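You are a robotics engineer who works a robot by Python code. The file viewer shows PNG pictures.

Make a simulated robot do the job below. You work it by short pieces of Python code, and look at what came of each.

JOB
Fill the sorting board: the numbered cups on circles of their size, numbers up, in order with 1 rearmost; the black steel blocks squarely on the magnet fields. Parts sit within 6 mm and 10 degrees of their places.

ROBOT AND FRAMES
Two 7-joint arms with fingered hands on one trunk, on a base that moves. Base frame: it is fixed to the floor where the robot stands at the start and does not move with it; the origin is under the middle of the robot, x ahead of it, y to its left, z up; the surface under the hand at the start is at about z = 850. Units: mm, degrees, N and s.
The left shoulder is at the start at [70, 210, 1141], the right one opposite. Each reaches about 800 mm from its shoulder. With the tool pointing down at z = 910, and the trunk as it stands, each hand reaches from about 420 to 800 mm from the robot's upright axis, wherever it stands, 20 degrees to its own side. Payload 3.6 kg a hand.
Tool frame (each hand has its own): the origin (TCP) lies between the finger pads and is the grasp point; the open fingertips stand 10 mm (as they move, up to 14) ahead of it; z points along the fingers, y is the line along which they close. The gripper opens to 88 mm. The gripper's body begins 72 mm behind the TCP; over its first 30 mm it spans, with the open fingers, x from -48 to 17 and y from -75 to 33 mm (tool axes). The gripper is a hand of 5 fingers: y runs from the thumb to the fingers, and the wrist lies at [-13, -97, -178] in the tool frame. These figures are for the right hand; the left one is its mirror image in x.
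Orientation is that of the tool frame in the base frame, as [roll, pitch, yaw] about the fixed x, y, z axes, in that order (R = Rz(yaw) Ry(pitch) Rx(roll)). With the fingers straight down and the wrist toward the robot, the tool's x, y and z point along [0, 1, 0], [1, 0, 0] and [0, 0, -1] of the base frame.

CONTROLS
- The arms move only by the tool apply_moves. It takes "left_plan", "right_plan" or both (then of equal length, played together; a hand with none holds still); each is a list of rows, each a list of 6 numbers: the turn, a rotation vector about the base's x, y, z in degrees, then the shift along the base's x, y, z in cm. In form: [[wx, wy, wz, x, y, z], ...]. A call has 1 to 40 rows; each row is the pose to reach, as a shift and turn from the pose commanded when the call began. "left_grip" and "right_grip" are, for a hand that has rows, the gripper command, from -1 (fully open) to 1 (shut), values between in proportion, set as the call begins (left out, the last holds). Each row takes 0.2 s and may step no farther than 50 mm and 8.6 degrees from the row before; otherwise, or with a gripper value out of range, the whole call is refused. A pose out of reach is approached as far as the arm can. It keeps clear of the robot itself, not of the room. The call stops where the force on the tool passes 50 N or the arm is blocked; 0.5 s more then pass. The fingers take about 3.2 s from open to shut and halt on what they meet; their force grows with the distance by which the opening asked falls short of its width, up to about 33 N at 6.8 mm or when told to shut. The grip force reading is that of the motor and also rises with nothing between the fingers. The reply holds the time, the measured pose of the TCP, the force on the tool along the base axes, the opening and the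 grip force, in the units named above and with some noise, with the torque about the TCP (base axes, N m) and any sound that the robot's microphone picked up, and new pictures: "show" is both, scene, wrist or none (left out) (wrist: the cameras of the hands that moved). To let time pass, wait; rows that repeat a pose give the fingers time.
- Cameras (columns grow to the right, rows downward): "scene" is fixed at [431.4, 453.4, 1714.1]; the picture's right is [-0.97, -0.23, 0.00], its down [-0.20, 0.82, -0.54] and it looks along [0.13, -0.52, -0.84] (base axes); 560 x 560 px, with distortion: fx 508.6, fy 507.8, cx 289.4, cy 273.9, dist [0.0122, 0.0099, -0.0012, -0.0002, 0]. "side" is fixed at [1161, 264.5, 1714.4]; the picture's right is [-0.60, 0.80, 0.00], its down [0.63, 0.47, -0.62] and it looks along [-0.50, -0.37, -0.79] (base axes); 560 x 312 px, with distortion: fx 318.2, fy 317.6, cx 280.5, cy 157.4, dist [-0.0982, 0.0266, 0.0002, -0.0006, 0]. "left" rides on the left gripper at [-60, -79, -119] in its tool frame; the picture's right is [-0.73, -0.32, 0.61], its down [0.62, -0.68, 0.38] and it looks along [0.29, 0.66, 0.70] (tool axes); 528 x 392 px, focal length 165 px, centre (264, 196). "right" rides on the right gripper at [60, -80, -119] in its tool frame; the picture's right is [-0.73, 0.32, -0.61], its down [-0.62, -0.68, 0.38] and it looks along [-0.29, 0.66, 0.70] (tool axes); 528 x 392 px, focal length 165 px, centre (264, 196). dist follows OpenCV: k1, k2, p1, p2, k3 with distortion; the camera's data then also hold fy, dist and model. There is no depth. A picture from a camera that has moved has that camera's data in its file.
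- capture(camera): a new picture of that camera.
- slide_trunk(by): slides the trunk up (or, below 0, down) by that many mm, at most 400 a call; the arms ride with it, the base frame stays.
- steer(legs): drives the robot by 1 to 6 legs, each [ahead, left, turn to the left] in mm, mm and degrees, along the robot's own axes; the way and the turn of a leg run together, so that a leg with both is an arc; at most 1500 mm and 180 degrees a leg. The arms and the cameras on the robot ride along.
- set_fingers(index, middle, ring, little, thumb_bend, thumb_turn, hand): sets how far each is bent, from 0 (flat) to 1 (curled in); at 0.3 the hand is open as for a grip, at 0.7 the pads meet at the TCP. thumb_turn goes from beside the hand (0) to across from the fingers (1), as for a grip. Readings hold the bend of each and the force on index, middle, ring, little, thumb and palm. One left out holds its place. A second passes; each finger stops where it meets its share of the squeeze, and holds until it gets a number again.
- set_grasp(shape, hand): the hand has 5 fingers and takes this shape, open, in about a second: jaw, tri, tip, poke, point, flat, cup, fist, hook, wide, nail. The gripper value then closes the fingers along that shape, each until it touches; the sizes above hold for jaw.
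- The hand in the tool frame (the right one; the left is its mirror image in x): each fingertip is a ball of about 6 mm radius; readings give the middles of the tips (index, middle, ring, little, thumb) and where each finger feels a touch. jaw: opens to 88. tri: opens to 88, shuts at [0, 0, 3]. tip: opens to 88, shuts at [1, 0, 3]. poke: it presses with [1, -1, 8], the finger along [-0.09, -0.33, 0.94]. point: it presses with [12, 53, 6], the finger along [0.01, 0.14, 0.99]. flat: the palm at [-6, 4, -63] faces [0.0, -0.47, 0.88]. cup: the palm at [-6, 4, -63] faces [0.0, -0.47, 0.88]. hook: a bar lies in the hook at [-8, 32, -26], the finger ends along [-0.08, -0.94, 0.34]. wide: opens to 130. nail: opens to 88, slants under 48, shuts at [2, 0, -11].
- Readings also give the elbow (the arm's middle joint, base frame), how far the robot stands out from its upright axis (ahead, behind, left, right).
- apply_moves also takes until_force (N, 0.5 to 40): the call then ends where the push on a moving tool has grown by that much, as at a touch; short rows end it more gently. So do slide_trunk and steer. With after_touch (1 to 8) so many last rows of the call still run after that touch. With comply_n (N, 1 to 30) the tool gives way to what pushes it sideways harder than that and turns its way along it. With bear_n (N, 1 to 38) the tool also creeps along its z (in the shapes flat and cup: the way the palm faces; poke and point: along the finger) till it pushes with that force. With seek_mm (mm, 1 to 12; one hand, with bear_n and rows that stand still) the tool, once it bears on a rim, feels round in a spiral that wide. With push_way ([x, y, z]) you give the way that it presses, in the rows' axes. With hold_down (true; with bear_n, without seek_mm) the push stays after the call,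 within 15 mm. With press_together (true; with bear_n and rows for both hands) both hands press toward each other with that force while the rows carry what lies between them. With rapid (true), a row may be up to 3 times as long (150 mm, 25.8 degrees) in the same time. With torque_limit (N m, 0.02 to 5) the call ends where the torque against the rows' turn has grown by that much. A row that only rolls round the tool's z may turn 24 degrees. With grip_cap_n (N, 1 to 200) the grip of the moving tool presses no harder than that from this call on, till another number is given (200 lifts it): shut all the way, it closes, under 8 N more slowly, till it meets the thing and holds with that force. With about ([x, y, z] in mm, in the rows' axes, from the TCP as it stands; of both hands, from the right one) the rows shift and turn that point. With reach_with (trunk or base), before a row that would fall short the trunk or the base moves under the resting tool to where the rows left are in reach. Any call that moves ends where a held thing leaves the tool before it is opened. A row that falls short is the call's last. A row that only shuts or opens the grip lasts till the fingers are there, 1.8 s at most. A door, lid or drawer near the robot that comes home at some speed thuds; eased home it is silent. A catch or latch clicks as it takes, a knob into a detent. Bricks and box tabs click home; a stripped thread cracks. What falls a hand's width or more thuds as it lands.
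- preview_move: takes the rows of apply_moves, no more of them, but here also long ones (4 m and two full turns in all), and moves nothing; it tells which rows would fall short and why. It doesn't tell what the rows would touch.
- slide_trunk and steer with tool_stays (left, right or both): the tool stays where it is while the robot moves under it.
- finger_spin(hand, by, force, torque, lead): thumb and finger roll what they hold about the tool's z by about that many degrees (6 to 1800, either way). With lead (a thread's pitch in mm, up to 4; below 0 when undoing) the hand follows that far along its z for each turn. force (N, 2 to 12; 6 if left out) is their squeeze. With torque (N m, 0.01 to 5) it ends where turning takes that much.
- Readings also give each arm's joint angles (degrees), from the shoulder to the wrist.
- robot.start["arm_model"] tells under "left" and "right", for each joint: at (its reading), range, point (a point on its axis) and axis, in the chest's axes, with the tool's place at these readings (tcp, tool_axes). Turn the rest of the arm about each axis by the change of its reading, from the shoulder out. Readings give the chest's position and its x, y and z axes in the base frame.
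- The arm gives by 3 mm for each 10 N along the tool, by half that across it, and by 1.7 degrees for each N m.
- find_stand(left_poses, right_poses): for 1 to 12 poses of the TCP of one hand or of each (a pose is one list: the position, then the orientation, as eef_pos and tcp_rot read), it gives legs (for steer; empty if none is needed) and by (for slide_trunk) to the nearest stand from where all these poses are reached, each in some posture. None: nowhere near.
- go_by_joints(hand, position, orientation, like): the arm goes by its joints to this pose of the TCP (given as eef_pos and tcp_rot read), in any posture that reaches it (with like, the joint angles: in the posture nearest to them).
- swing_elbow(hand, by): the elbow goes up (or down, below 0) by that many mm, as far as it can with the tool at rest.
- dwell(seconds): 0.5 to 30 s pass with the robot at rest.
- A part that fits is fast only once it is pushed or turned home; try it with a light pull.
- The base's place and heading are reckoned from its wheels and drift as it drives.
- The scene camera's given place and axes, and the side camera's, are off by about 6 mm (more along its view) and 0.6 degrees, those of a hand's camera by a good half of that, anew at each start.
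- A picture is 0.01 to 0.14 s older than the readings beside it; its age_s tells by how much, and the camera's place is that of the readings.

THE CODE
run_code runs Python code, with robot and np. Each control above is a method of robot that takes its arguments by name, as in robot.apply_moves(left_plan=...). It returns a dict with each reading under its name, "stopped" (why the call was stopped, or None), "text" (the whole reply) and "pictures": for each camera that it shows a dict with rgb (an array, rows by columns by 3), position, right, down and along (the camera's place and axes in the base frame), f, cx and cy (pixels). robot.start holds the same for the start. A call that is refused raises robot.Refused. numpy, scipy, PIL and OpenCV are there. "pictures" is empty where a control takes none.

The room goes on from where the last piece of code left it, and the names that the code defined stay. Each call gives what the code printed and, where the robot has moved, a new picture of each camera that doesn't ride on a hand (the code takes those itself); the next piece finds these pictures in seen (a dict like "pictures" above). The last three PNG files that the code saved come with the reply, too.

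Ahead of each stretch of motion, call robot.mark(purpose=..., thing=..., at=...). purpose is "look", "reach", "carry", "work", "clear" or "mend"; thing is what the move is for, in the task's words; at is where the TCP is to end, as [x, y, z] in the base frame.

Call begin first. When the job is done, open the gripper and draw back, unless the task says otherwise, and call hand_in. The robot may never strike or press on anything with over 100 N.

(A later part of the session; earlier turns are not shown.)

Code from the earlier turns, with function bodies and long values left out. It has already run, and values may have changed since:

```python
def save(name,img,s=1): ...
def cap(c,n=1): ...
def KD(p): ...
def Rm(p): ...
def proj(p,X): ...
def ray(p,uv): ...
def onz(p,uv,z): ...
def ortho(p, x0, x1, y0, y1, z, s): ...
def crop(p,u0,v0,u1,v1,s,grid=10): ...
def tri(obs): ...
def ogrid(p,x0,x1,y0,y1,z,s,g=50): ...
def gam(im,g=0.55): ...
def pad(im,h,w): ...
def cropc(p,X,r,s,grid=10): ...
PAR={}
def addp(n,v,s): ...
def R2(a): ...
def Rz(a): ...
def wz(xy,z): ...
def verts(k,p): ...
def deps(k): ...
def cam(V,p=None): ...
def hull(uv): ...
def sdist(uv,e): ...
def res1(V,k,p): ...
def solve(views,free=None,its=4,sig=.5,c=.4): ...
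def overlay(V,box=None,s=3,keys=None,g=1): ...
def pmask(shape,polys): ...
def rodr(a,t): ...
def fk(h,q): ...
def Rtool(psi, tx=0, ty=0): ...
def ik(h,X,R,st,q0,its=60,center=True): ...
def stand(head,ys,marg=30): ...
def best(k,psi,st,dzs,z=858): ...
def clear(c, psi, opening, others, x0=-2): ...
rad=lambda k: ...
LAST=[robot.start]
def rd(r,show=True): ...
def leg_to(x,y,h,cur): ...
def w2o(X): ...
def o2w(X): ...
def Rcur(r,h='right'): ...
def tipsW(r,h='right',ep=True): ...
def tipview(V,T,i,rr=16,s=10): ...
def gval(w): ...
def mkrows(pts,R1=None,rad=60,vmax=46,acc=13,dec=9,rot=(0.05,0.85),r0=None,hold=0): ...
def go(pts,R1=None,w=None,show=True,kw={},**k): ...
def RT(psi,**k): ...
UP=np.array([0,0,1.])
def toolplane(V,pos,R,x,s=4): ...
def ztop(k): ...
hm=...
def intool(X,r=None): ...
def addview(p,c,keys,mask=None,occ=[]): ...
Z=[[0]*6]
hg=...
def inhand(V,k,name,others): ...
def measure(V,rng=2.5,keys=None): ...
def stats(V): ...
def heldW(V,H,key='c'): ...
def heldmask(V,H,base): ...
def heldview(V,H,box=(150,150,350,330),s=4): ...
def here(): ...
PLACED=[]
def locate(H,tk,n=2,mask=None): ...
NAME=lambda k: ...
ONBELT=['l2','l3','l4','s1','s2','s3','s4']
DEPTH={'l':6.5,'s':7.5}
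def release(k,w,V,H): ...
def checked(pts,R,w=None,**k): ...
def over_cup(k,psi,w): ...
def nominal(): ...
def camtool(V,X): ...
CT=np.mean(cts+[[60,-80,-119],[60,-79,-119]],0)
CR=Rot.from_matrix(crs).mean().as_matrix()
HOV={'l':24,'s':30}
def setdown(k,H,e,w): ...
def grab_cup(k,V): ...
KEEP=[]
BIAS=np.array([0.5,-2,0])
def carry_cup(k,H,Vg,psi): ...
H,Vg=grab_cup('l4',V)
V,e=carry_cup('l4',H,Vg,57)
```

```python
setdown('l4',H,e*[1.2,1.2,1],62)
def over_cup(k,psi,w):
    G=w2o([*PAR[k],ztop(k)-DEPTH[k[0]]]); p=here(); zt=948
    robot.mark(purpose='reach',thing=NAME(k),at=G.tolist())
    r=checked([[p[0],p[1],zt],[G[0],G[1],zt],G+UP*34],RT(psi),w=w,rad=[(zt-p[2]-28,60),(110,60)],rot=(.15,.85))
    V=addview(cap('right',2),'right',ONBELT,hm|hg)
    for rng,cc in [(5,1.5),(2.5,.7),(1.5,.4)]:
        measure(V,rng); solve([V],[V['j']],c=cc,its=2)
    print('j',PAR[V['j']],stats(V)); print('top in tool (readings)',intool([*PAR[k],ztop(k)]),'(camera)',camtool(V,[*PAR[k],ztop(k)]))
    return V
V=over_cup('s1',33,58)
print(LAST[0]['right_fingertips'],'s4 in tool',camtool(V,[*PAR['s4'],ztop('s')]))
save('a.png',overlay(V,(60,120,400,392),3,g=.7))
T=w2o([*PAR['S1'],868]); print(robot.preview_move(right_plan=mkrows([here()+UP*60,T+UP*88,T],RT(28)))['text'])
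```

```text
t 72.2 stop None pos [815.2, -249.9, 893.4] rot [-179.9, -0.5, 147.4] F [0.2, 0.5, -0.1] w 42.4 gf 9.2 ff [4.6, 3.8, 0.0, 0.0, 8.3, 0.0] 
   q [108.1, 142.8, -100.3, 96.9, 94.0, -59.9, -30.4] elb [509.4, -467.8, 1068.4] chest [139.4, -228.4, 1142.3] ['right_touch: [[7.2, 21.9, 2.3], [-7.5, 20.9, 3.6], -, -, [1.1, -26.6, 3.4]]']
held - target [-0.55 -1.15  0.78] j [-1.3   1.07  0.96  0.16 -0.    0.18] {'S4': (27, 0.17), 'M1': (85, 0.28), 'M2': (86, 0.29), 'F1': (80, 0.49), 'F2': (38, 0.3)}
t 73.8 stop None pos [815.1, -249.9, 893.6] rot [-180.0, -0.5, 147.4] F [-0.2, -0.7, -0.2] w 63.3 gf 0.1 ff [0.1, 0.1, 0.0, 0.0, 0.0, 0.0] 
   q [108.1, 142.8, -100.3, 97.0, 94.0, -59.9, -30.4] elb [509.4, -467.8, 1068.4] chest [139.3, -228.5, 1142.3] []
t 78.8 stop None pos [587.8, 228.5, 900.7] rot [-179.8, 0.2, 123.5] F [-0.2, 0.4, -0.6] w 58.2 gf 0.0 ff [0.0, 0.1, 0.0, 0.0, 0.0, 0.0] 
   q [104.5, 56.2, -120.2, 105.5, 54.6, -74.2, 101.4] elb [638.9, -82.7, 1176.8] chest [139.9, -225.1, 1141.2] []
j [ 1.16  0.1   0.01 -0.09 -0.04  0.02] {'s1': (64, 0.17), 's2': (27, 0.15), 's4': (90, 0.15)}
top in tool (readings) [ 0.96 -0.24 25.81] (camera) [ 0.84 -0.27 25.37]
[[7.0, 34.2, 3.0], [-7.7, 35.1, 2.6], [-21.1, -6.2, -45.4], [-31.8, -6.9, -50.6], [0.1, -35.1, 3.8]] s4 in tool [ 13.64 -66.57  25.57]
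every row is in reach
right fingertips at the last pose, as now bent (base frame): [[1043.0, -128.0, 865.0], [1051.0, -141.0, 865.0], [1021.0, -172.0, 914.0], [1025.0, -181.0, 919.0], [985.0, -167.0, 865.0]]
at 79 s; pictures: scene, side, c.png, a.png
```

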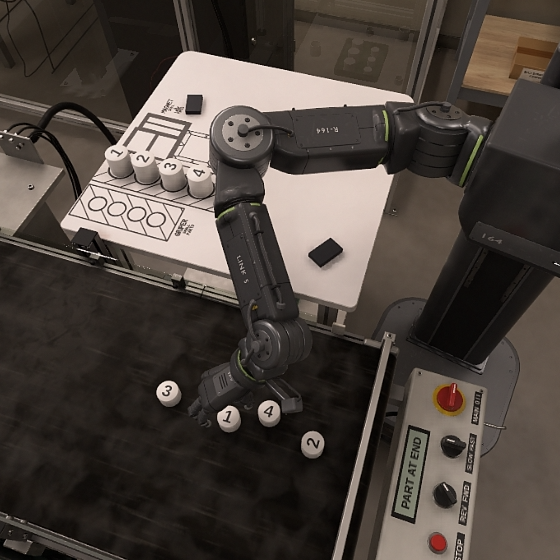

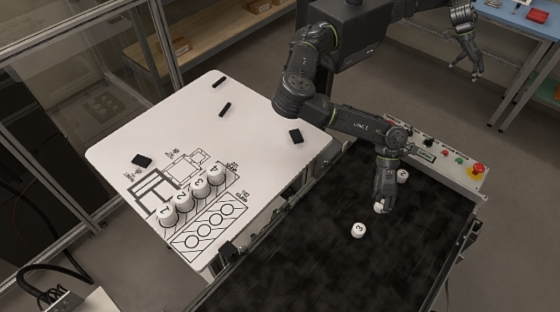

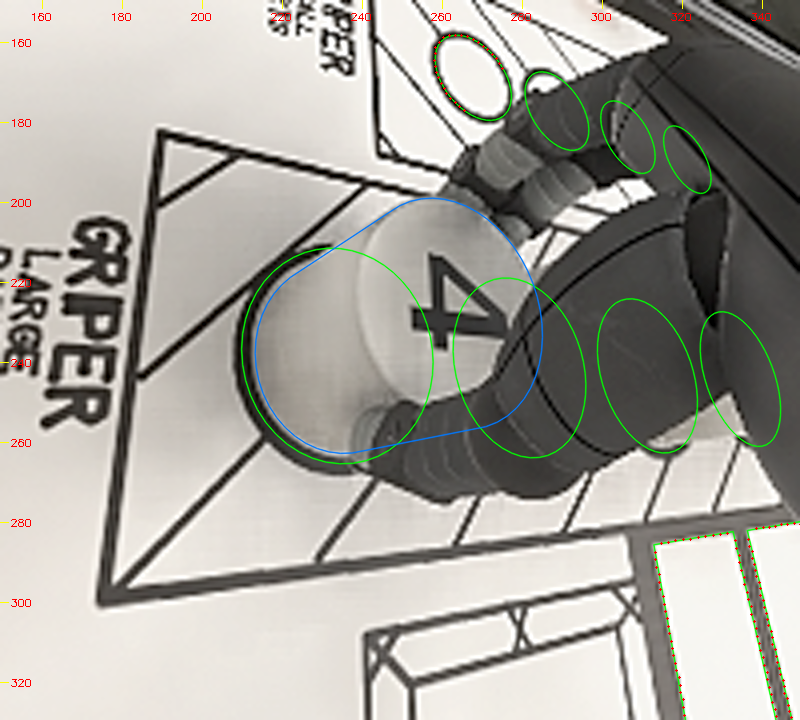

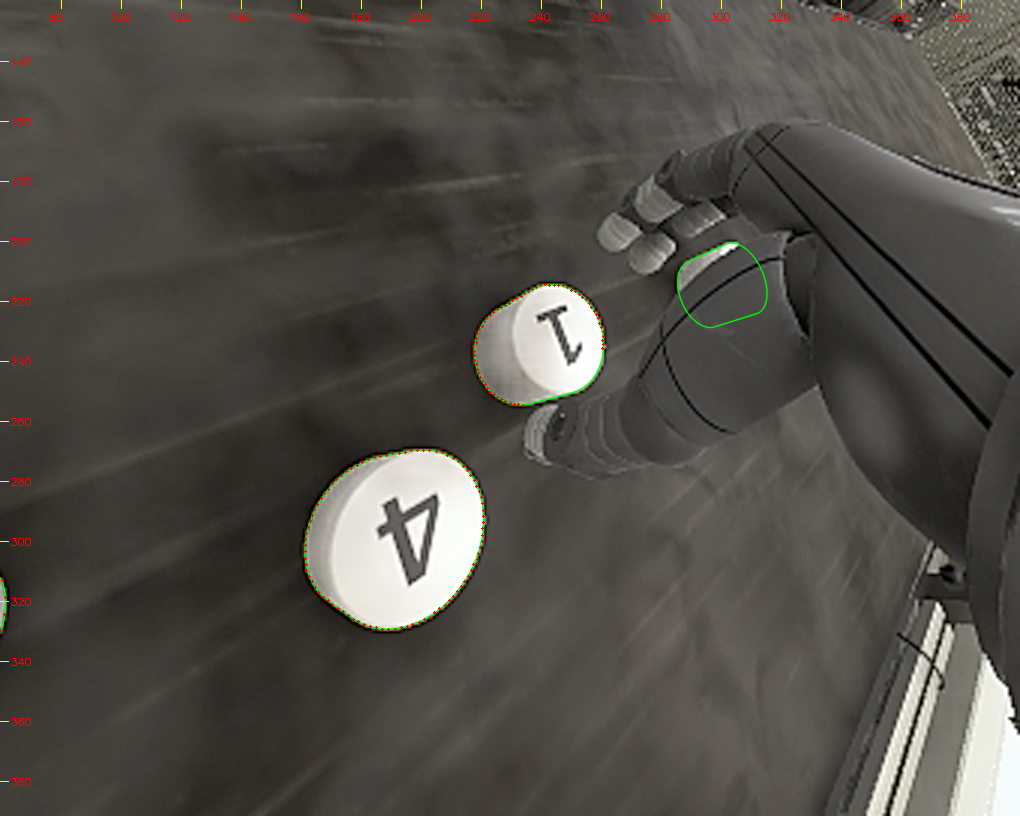

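```python
DEPTH['s']=7; HOV['s']=26
hg=pmask((392,528),[[(254,200),(258,188),(272,170),(312,154),(345,158),(432,190),(528,170),(528,392),(385,392),(378,302),(332,255),(285,280),(258,276),(236,260),(236,245),(246,234),(268,234),(274,220),(266,210)]])
H,Vg=grab_cup('s1',V)
V,e=carry_cup('s1',H,Vg,29)
save('c.png',heldview(V,H,(0,0,528,392),2))
```

```text
t 80.1 stop None pos [587.5, 228.2, 866.6] rot [-179.8, 0.2, 123.5] F [0.2, -0.1, 0.3] w 58.2 gf 0.0 ff [0.0, 0.0, 0.0, 0.0, 0.0, 0.1] 
   q [100.1, 55.2, -120.7, 104.2, 51.1, -71.8, 104.3] elb [636.2, -80.2, 1162.0] chest [139.9, -225.1, 1141.2] []
t 82.3 stop None pos [587.6, 228.2, 866.6] rot [-179.8, 0.2, 123.5] F [0.6, 0.6, -0.3] w 29.7 gf 9.4 ff [5.1, 3.6, 0.1, 0.0, 8.5, 0.1] 
   q [100.1, 55.3, -120.7, 104.2, 51.1, -71.8, 104.3] elb [636.2, -80.2, 1162.0] chest [140.0, -225.1, 1141.2] ['right_touch: [[7.7, 15.7, 3.0], [-6.0, 15.3, 2.7], -, -, [1.4, -18.8, 2.5]]']
shift at grasp [-1.95 -1.63] j [-0.54 -1.16 -0.59 -0.06 -0.02 -0.11] {'s1g': (33, 0.17), 's2': (13, 0.17), 's4': (90, 0.16)}
top in tool [ 1.14 -1.82 -7.56]
t 87.6 stop None pos [1017.9, -153.3, 896.0] rot [179.8, 0.0, 119.5] F [-0.3, -0.2, 0.8] w 29.8 gf 8.9 ff [5.3, 3.4, 0.0, 0.0, 8.7, 0.0] 
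   q [124.5, 97.1, -133.0, 39.7, 102.2, -44.7, -13.1] elb [657.8, -283.9, 1116.1] chest [139.4, -226.8, 1141.1] ['right_touch: [[7.5, 16.4, 3.4], [-6.1, 15.2, 2.5], -, -, [1.3, -18.0, 1.9]]']
held - target [-2.02 -1.03 27.5 ] j [-1.7   2.58 -0.07 -0.14 -0.05 -0.13] {'L1': (49, 0.72), 'L2': (21, 0.22), 'S1': (29, 0.1), 'S2': (90, 0.1), 'S3': (90, 0.7), 'S4': (38, 0.52)}
at 88 s; pictures: scene, side, a.png, b.png, c.png
```

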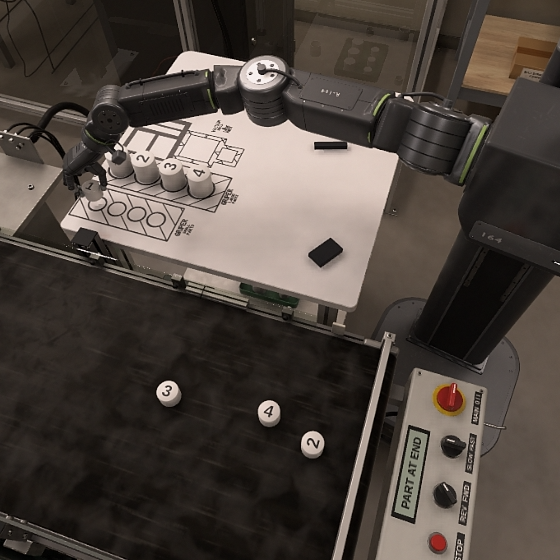

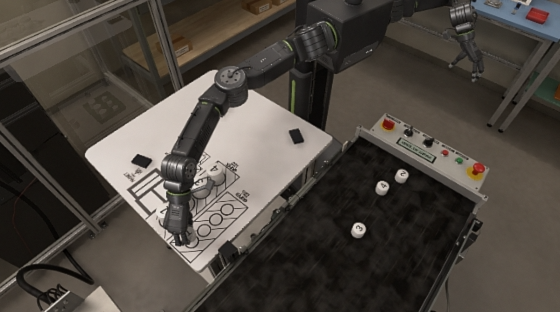

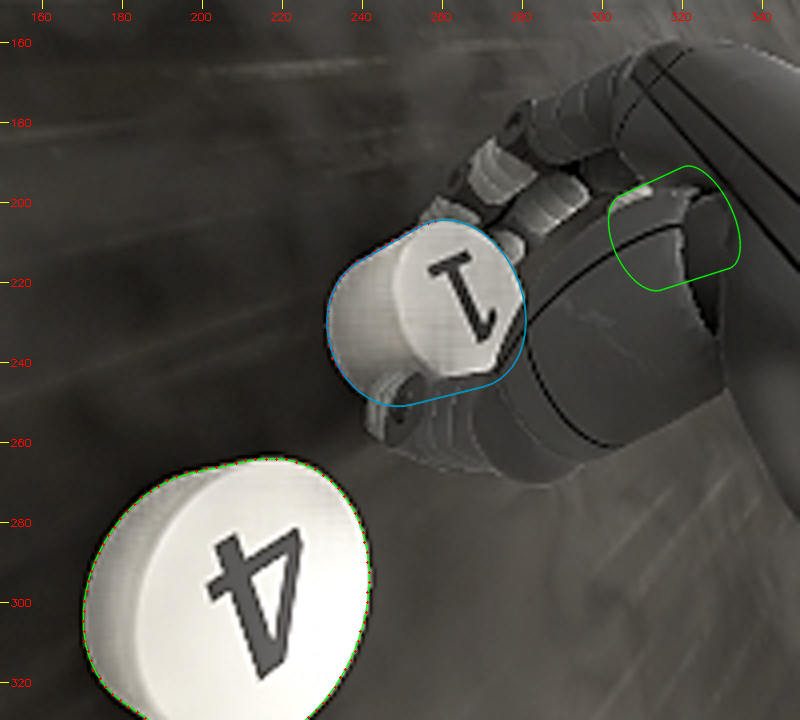

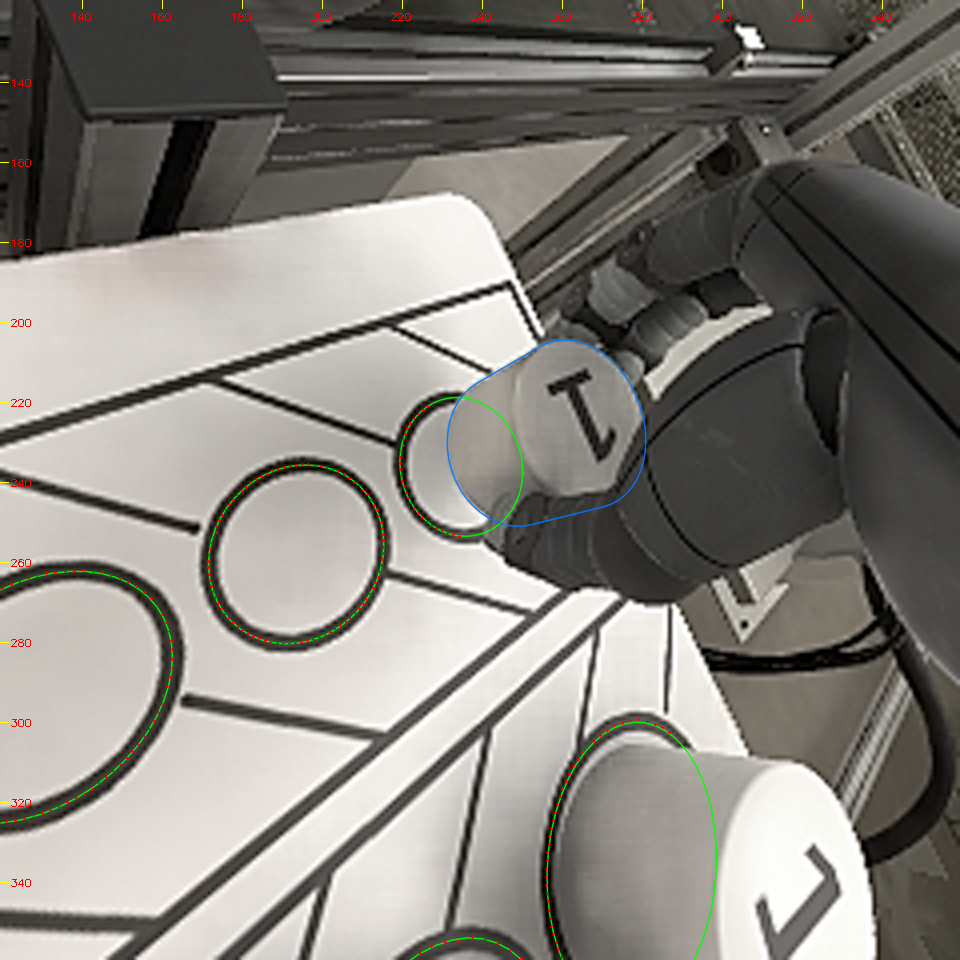

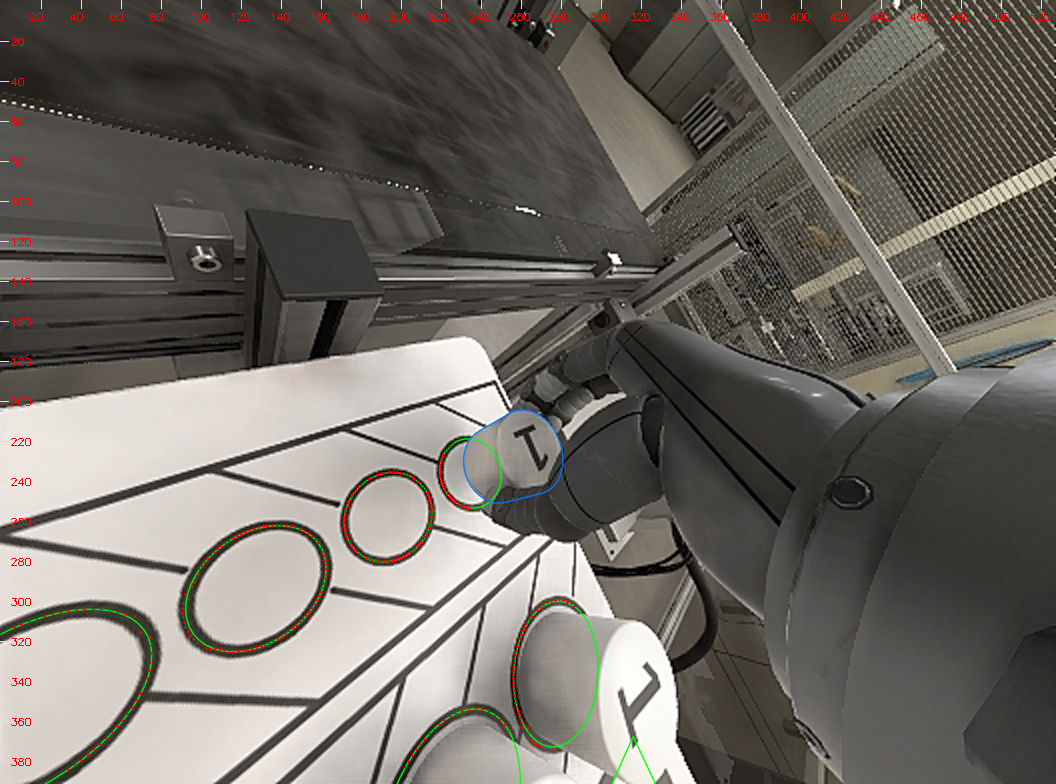

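```python
setdown('s1',H,e*[1.15,1.15,1],50)
V=over_cup('s2',61,60)
H,Vg=grab_cup('s2',V)
BIAS=np.array([0.,-2,0]); HOV['s']=32
V,e=carry_cup('s2',H,Vg,60)
```

```text
t 89.1 stop None pos [1020.7, -151.8, 868.0] rot [179.8, 0.0, 119.5] F [0.0, 0.3, 0.1] w 29.8 gf 8.7 ff [5.3, 3.4, 0.0, 0.0, 8.6, 0.0] 
   q [113.0, 90.2, -147.8, 33.8, 134.9, -36.0, -23.8] elb [663.3, -259.1, 1126.1] chest [139.5, -226.4, 1141.1] ['right_touch: [[7.0, 16.1, 2.7], [-5.6, 14.7, 3.5], -, -, [1.1, -19.6, 1.3]]']
held - target [ 0.88  0.26 -0.74] j [-2.54  2.17  0.28 -0.1  -0.02 -0.11] {'L1': (44, 0.31), 'L2': (12, 0.32), 'S2': (90, 0.11), 'S3': (80, 0.62), 'S4': (14, 0.67)}
t 90.9 stop None pos [1020.6, -151.5, 868.2] rot [179.8, 0.0, 119.5] F [-0.7, 0.3, 0.9] w 50.7 gf 0.0 ff [0.1, 0.1, 0.0, 0.1, 0.1, 0.0] 
   q [113.0, 90.1, -147.8, 33.8, 134.8, -36.0, -23.7] elb [663.3, -259.1, 1126.1] chest [139.5, -226.6, 1141.1] []
t 96.6 stop None pos [441.4, 234.0, 899.9] rot [179.9, 0.1, 151.2] F [0.3, -1.1, 0.4] w 60.7 gf 0.0 ff [0.1, 0.0, 0.0, 0.1, 0.0, 0.0] 
   q [101.0, 47.5, -115.5, 117.8, 49.3, -71.6, 96.8] elb [615.0, -39.6, 1173.5] chest [139.2, -225.6, 1142.3] []
j [-0.71 -0.33  0.46 -0.01  0.04 -0.05] {'s2': (62, 0.14), 's4': (24, 0.21)}
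top in tool (readings) [-0.81  1.05 25.02] (camera) [ 0.65  0.8  25.13]
t 97.9 stop None pos [444.2, 233.1, 868.4] rot [-180.0, 0.2, 151.1] F [0.0, -0.2, 0.0] w 60.7 gf 0.1 ff [0.0, 0.0, 0.0, 0.0, 0.0, 0.0] 
   q [96.7, 46.7, -116.4, 116.0, 44.7, -69.9, 98.9] elb [615.5, -35.4, 1158.3] chest [139.1, -225.6, 1142.3] []
t 100.1 stop None pos [444.2, 233.1, 868.5] rot [179.9, 0.2, 151.1] F [0.1, 0.0, 0.2] w 28.3 gf 9.2 ff [4.9, 4.7, 0.1, 0.0, 9.4, 0.0] 
   q [96.7, 46.7, -116.4, 116.1, 44.7, -69.9, 98.9] elb [613.0, -36.8, 1156.5] chest [139.1, -225.6, 1142.3] ['right_touch: [[7.8, 15.5, 2.1], [-6.0, 14.0, 3.6], -, -, [0.7, -18.8, 2.9]]']
shift at grasp [-2.03 -1.59] j [-0.1  -0.35  0.01 -0.05  0.03 -0.03] {'s2g': (35, 0.17), 's4': (38, 0.15)}
top in tool [ 2.47 -1.96 -6.57]
t 105.8 stop None pos [972.8, -146.9, 901.9] rot [-179.7, -0.2, 150.6] F [-0.3, 0.9, 0.1] w 27.9 gf 8.5 ff [4.8, 4.7, 0.0, 0.0, 9.4, 0.0] 
   q [126.9, 101.3, -125.5, 40.9, 113.0, -59.8, -51.1] elb [651.4, -298.4, 1107.1] chest [139.4, -227.2, 1142.7] ['right_touch: [[6.6, 15.6, 2.9], [-6.2, 14.0, 3.6], -, -, [1.4, -20.0, 2.7]]']
held - target [-1.16  1.88 32.56] j [-1.63  1.9   0.7   0.09  0.05 -0.13] {'L1': (26, 0.41), 'L2': (29, 0.37), 'L3': (18, 0.71), 'S2': (32, 0.12), 'S3': (86, 0.14), 'S4': (85, 0.64)}
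at 106 s; pictures: scene, side, c.png, a.png, b.png
```

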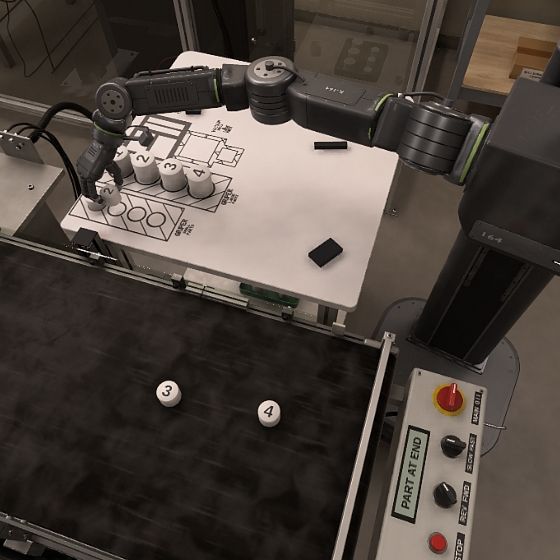

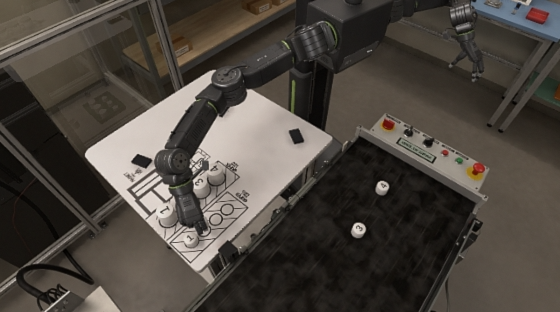

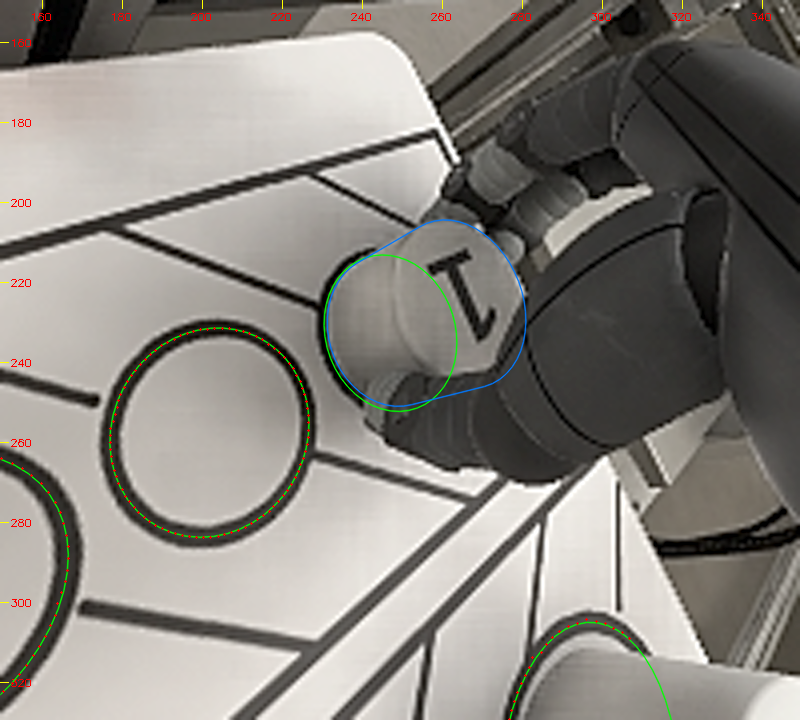

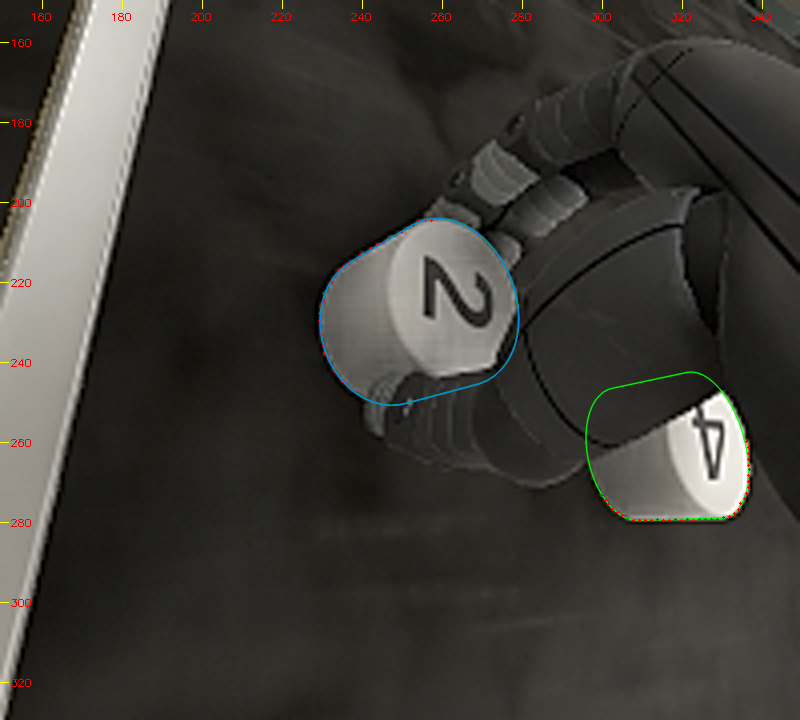

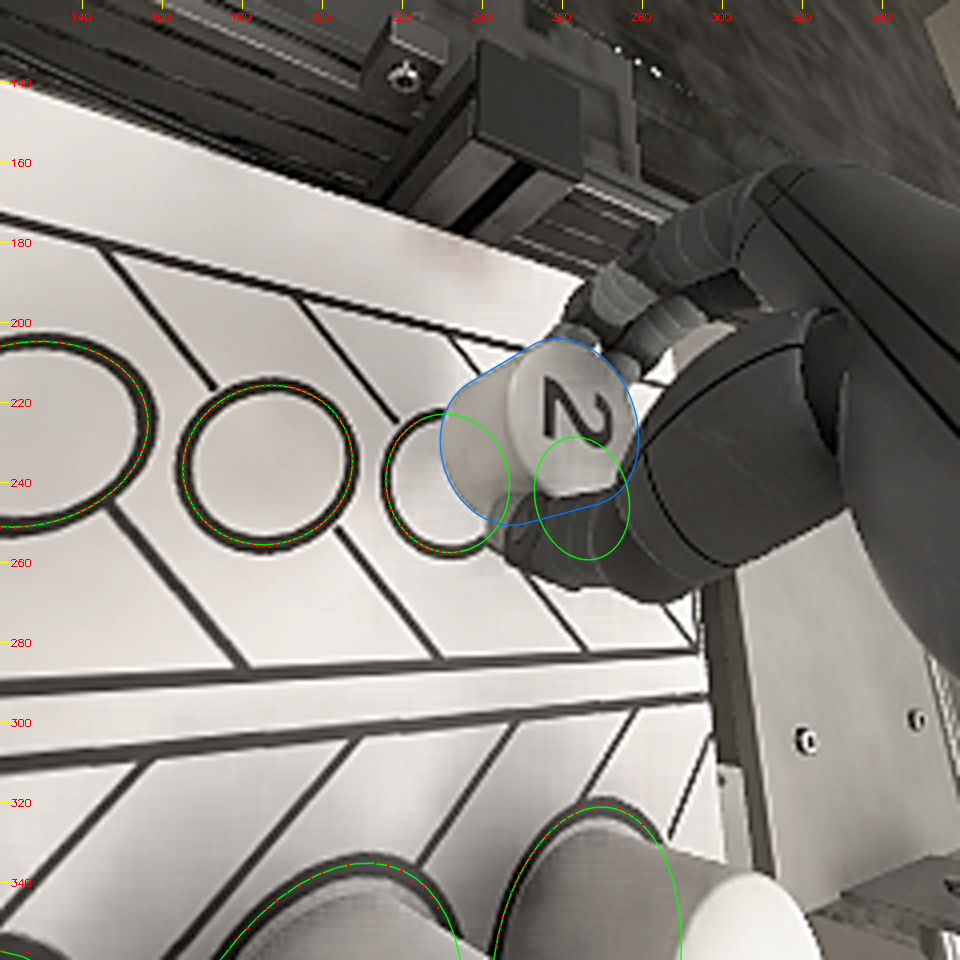

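```python
def setdown(k,H,e,w,vmax=12):
    r=checked([here()-e*[.8,.8,1]-UP*0.4],None,vmax=vmax,acc=7,dec=3)
    V,e=locate(H,k.upper()); save('c.png',heldview(V,H))
    if np.linalg.norm(e[:2])>2.8 or e[2]>1.6 or r['right_contact_force'][2]>6: raise Exception('check place')
    release(k,w,V,H)
setdown('s2',H,e,50,vmax=9)
V=over_cup('s3',66,60)
S=cap('scene',3); D_=cap('side',3)
save('a.png',np.hstack([overlay(dict(p=S,c='scene',keys=PLACED),(80,135,220,235),5),overlay(dict(p=D_,c='side',keys=PLACED),(140,155,250,255),5)]))
```

```text
t 107.5 stop None pos [973.6, -148.8, 868.3] rot [-179.7, -0.3, 150.4] F [-0.6, -0.4, -0.2] w 26.7 gf 9.5 ff [4.7, 4.2, 0.1, 0.0, 9.4, 0.1] 
   q [136.8, 101.1, -141.5, 37.4, 119.4, -56.3, -55.6] elb [652.1, -289.9, 1098.1] chest [139.3, -227.3, 1142.3] ['right_touch: [[6.2, 16.1, 3.9], [-6.6, 14.1, 3.4], -, -, [0.9, -19.3, 2.9]]']
held - target [-1.59  0.32 -0.43] j [-1.01  1.26  0.96 -0.01  0.02 -0.1 ] {'L1': (26, 0.37), 'L2': (23, 0.37), 'L3': (6, 0.64), 'S3': (90, 0.15), 'S4': (79, 0.55)}
t 109.2 stop None pos [973.9, -148.7, 868.3] rot [-179.7, -0.3, 150.4] F [-0.5, -0.2, 0.1] w 49.8 gf 0.0 ff [0.0, 0.1, 0.1, 0.1, 0.0, 0.0] 
   q [136.9, 101.0, -141.6, 37.4, 119.5, -56.3, -55.6] elb [652.1, -289.9, 1098.1] chest [139.4, -227.2, 1142.3] []
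t 112.9 stop None pos [699.8, 214.8, 902.1] rot [179.8, 0.3, 156.4] F [-0.5, 0.1, -0.4] w 59.3 gf 0.1 ff [0.1, 0.0, 0.1, 0.1, 0.0, 0.1] 
   q [105.4, 72.3, -120.5, 92.4, 69.0, -43.0, 41.8] elb [663.6, -165.8, 1160.5] chest [140.3, -225.4, 1143.3] []
j [ 0.02  0.03 -0.05 -0.01 -0.01  0.  ] {'s3': (60, 0.13)}
top in tool (readings) [-0.91 -0.69 27.22] (camera) [-1.15  0.4  28.25]
at 113 s; pictures: scene, side, c.png, a.png
```

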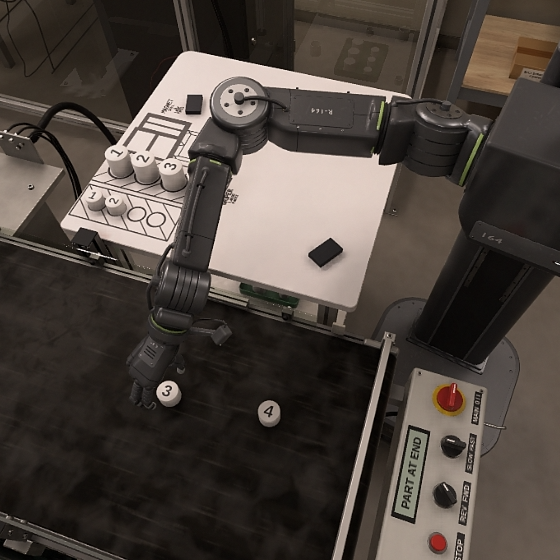

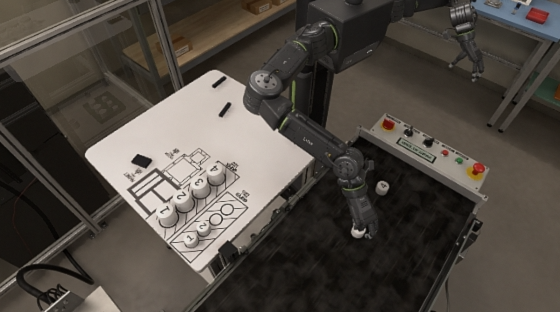

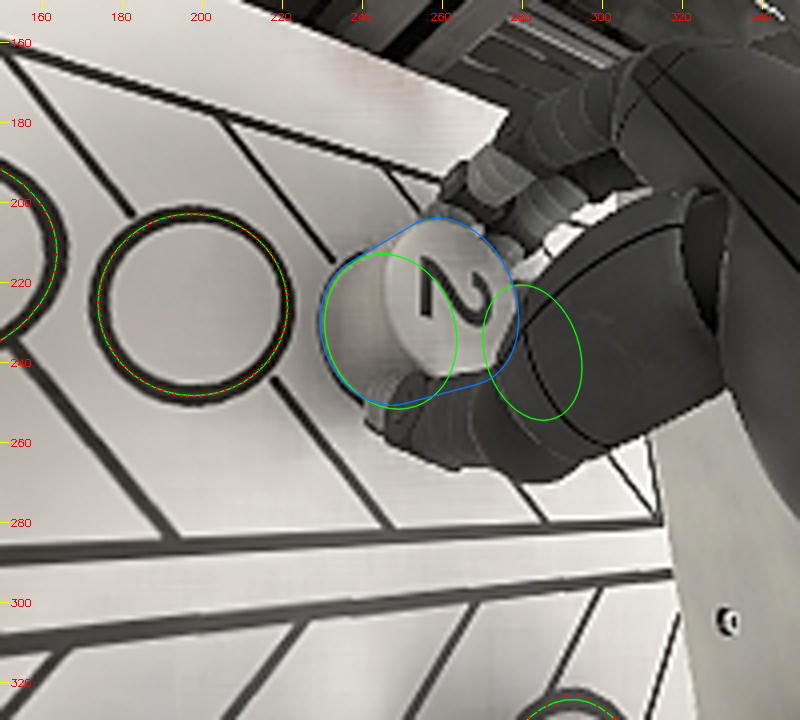

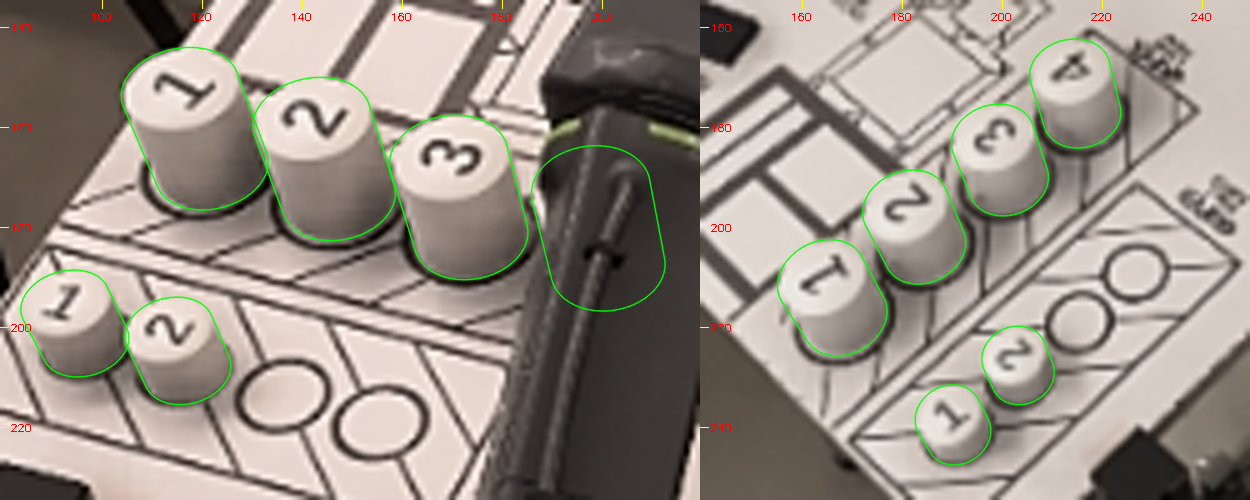

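```python
_addview=addview
def addview(p,c,keys,mask=None,occ=[]):
    if c=='right':
        r=LAST[0]; R=Rcur(r); p=dict(p); p['position']=R@CT+r['right_eef_pos']; p['right'],p['down'],p['along']=CR@R.T
    return _addview(p,c,keys,mask,occ)
def grab_cup(k,V):
    t=camtool(V,[*PAR[k],ztop(k)])
    if np.linalg.norm(t[:2])>6 or k not in V['m'] or stats(V)[k][1]>.5: raise Exception('check cup')
    d=Rcur(LAST[0])@((t-[1,-1.5,-DEPTH[k[0]]])*[.8,.8,1])
    r=go([here()+d],vmax=16,acc=8,dec=4)
    r=rd(robot.apply_moves(right_plan=Z,right_grip=1,grip_cap_n=9))
    ff=r['right_finger forces']; Vg=addview(cap('right',2),'right',[k],hg)
    H=inhand(Vg,k,k+'g',[o for o in ONBELT if o!=k]); print('top in tool',camtool(Vg,[*PAR[k+'g'],ztop(k)]))
    save('a.png',heldview(Vg,H)); KEEP[:]=[H,Vg]
    if min(ff[0],ff[1],ff[4])<1.5 or np.linalg.norm(PAR[k+'g']-PAR[k])>5: raise Exception('check grasp')
    ONBELT.remove(k); return H,Vg
H,Vg=grab_cup('s3',V)
BIAS=np.array([0.7,-2,0])
V,e=carry_cup('s3',H,Vg,66)
```

```text
t 114.7 stop None pos [702.6, 214.8, 866.3] rot [179.8, 0.3, 156.5] F [-0.5, -0.4, -0.2] w 59.3 gf 0.0 ff [0.0, 0.0, 0.1, 0.0, 0.0, 0.0] 
   q [100.2, 70.8, -121.0, 90.1, 66.0, -38.0, 44.7] elb [662.3, -157.6, 1151.6] chest [140.3, -225.4, 1143.3] []
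t 116.9 stop None pos [702.6, 214.8, 866.4] rot [179.8, 0.3, 156.5] F [-0.7, -0.6, -0.8] w 30.4 gf 7.2 ff [3.4, 3.1, 0.1, 0.1, 6.5, 0.0] 
   q [100.2, 70.9, -121.0, 90.2, 66.0, -38.0, 44.7] elb [662.3, -157.6, 1151.6] chest [140.4, -225.4, 1143.3] ['right_touch: [[6.9, 15.6, 3.1], [-4.8, 15.0, 2.5], -, -, [0.1, -18.8, 1.7]]']
shift at grasp [ 0.04 -0.2 ] j [ 0.    0.    0.02  0.01  0.02 -0.  ] {'s3g': (33, 0.17)}
top in tool [ 1.32 -1.85 -8.49]
t 120.9 stop None pos [925.4, -147.8, 901.6] rot [-179.9, -0.1, 156.5] F [1.0, 0.6, -0.1] w 28.8 gf 9.0 ff [5.2, 3.8, 0.0, 0.1, 8.8, 0.0] 
   q [124.5, 113.4, -112.9, 62.1, 99.2, -64.1, -44.6] elb [624.0, -349.6, 1079.1] chest [140.2, -227.0, 1142.1] ['right_touch: [[7.1, 15.8, 2.8], [-5.7, 15.7, 2.3], -, -, [-0.2, -19.3, 2.5]]']
held - target [-0.58 -1.32 34.4 ] j [-1.12  1.66  0.05  0.12  0.13 -0.05] {'L1': (19, 0.23), 'L2': (24, 0.25), 'L3': (29, 0.46), 'L4': (11, 0.77), 'S3': (33, 0.14), 'S4': (82, 0.14)}
at 121 s; pictures: scene, side, a.png, b.png
```

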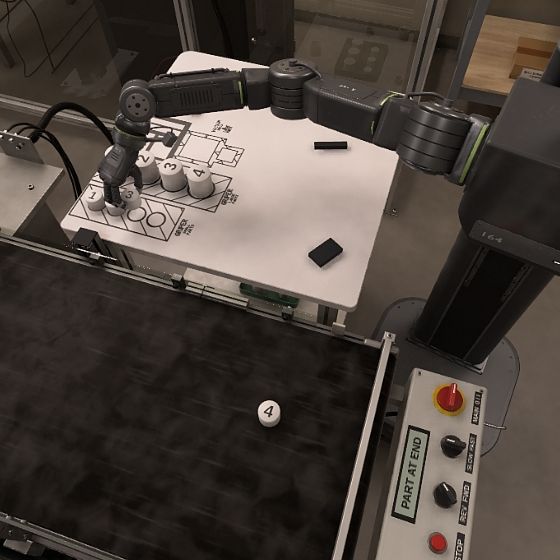

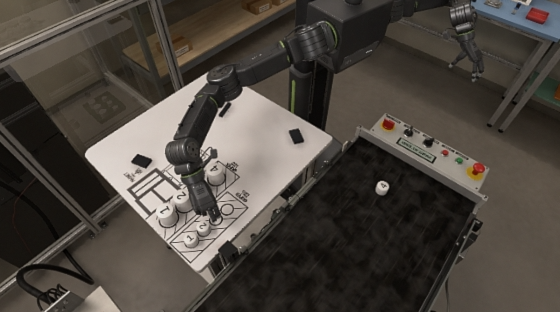

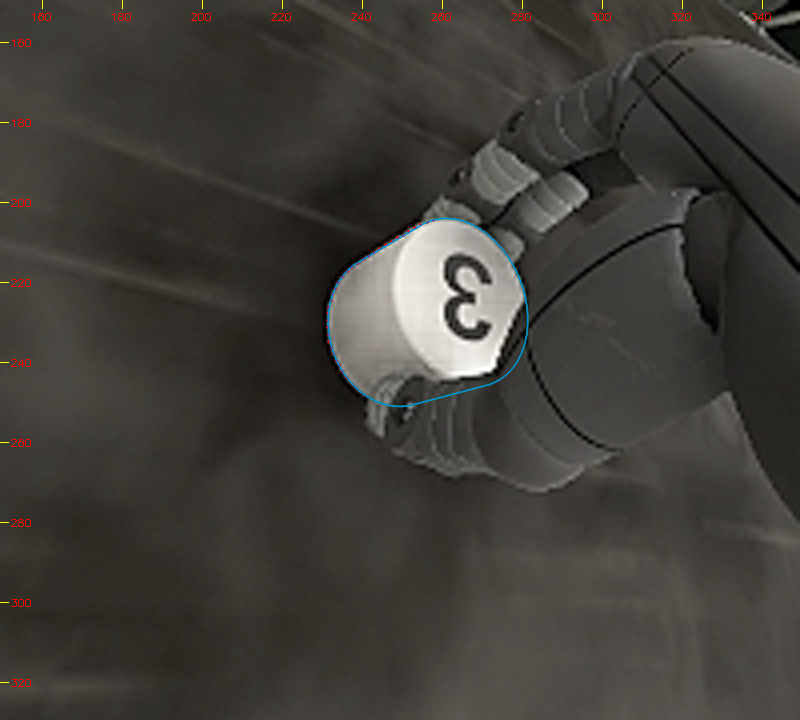

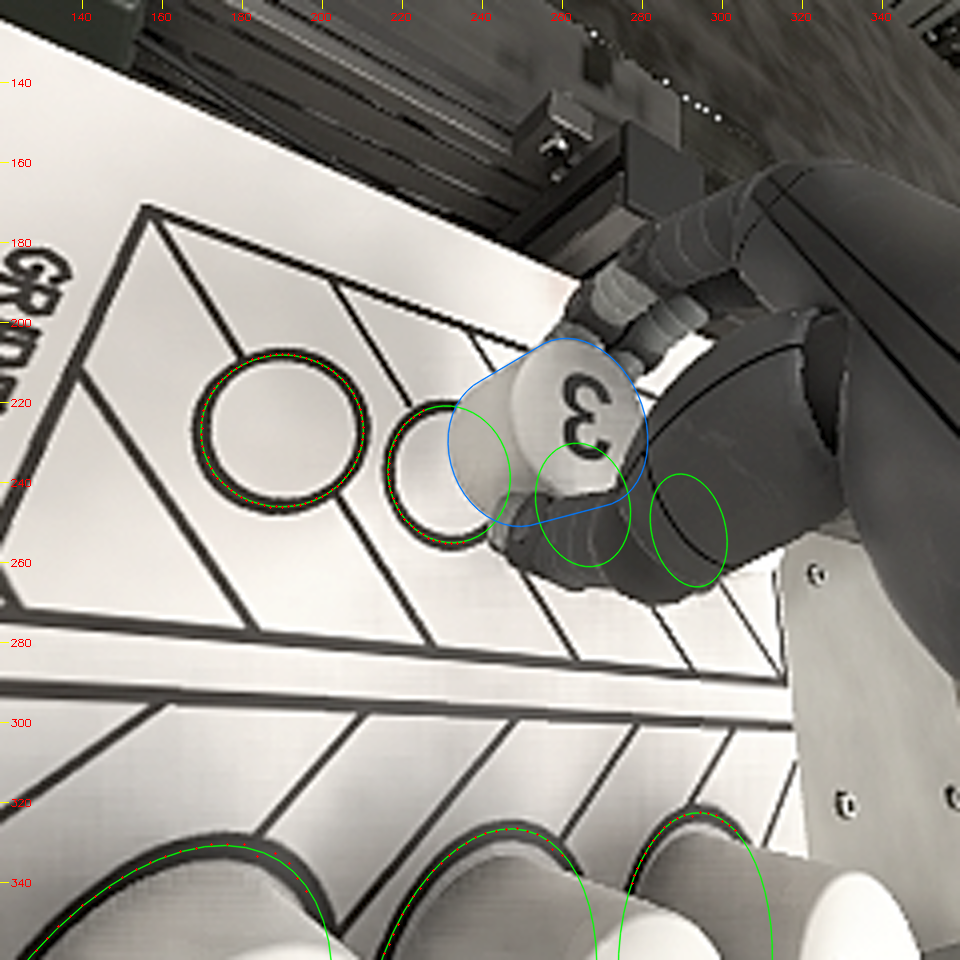

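```python
setdown('s3',H,e-UP*1.0,50,vmax=11)
DEPTH['s']=6.3
V=over_cup('s4',68,60)
H,Vg=grab_cup('s4',V)
V,e=carry_cup('s4',H,Vg,68)
```

```text
t 122.6 stop None pos [925.0, -146.4, 866.7] rot [-179.9, -0.2, 156.4] F [0.0, 0.9, 1.0] w 28.8 gf 8.5 ff [5.4, 3.7, 0.1, 0.1, 8.9, 0.0] 
   q [127.6, 113.6, -120.8, 59.8, 102.2, -59.4, -47.8] elb [626.4, -347.2, 1068.4] chest [140.1, -227.0, 1142.1] ['right_touch: [[6.9, 16.2, 2.8], [-5.4, 14.8, 2.8], -, -, [1.1, -19.1, 2.6]]']
held - target [-0.72 -0.16 -0.26] j [-1.07  1.41  0.14  0.08  0.01  0.03] {'L1': (18, 0.31), 'L2': (24, 0.29), 'L3': (20, 0.59), 'S4': (90, 0.13)}
t 124.4 stop None pos [925.1, -145.9, 866.6] rot [-179.9, -0.1, 156.5] F [-0.4, 0.3, -0.7] w 51.4 gf 0.0 ff [0.1, 0.0, 0.0, 0.1, 0.1, 0.0] 
   q [127.6, 113.5, -120.9, 59.8, 102.2, -59.4, -47.7] elb [626.4, -347.2, 1068.4] chest [140.2, -227.0, 1142.1] []
t 129.1 stop None pos [524.6, 203.2, 902.0] rot [180.0, 0.0, 158.5] F [-0.5, -0.6, 0.3] w 58.8 gf 0.1 ff [0.0, 0.1, 0.1, 0.0, 0.0, 0.0] 
   q [105.2, 65.0, -120.0, 119.8, 49.5, -59.1, 77.4] elb [654.9, -124.9, 1169.1] chest [139.5, -224.5, 1142.9] []
j [-0.5  -0.8   0.32 -0.06  0.03 -0.02] {'s4': (62, 0.13)}
top in tool (readings) [-0.05  0.04 27.12] (camera) [-0.19  1.16 27.34]
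t 130.6 stop None pos [525.6, 204.3, 868.2] rot [180.0, 0.0, 158.5] F [-0.2, 0.3, -0.1] w 58.8 gf 0.1 ff [0.0, 0.0, 0.1, 0.0, 0.0, 0.1] 
   q [99.9, 63.6, -120.5, 117.3, 44.2, -56.1, 80.5] elb [652.4, -117.1, 1155.2] chest [139.4, -224.5, 1142.9] []
t 132.8 stop None pos [525.6, 204.5, 868.2] rot [180.0, 0.0, 158.5] F [-0.8, 0.4, 0.5] w 29.6 gf 7.0 ff [3.2, 2.7, 0.0, 0.0, 5.9, 0.0] 
   q [99.9, 63.6, -120.5, 117.3, 44.1, -56.1, 80.5] elb [652.4, -117.1, 1155.2] chest [139.5, -224.4, 1142.9] ['right_touch: [[6.7, 16.2, 2.5], [-6.4, 14.9, 3.2], -, -, [-0.3, -18.8, 3.7]]']
shift at grasp [-0.96  0.18] j [ 0.   -0.    0.06  0.01  0.01  0.  ] {'s4g': (34, 0.2)}
top in tool [ 1.33 -1.74 -6.64]
t 137.3 stop None pos [879.7, -142.6, 901.7] rot [180.0, -0.1, 158.5] F [-1.0, 0.1, -0.1] w 28.4 gf 9.1 ff [4.9, 3.7, 0.0, 0.0, 8.9, 0.1] 
   q [118.3, 120.8, -108.3, 78.3, 96.5, -62.7, -37.5] elb [602.9, -385.6, 1073.1] chest [139.6, -227.2, 1141.4] ['right_touch: [[6.9, 16.4, 3.1], [-6.0, 15.0, 3.3], -, -, [-0.8, -18.8, 2.1]]']
held - target [ 0.73 -0.43 33.68] j [-0.45  0.72  1.03  0.15  0.12 -0.1 ] {'L1': (15, 0.35), 'L2': (17, 0.26), 'L3': (29, 0.39), 'L4': (30, 1.12), 'S4': (34, 0.15)}
at 137 s; pictures: scene, side, c.png, a.png, b.png
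```

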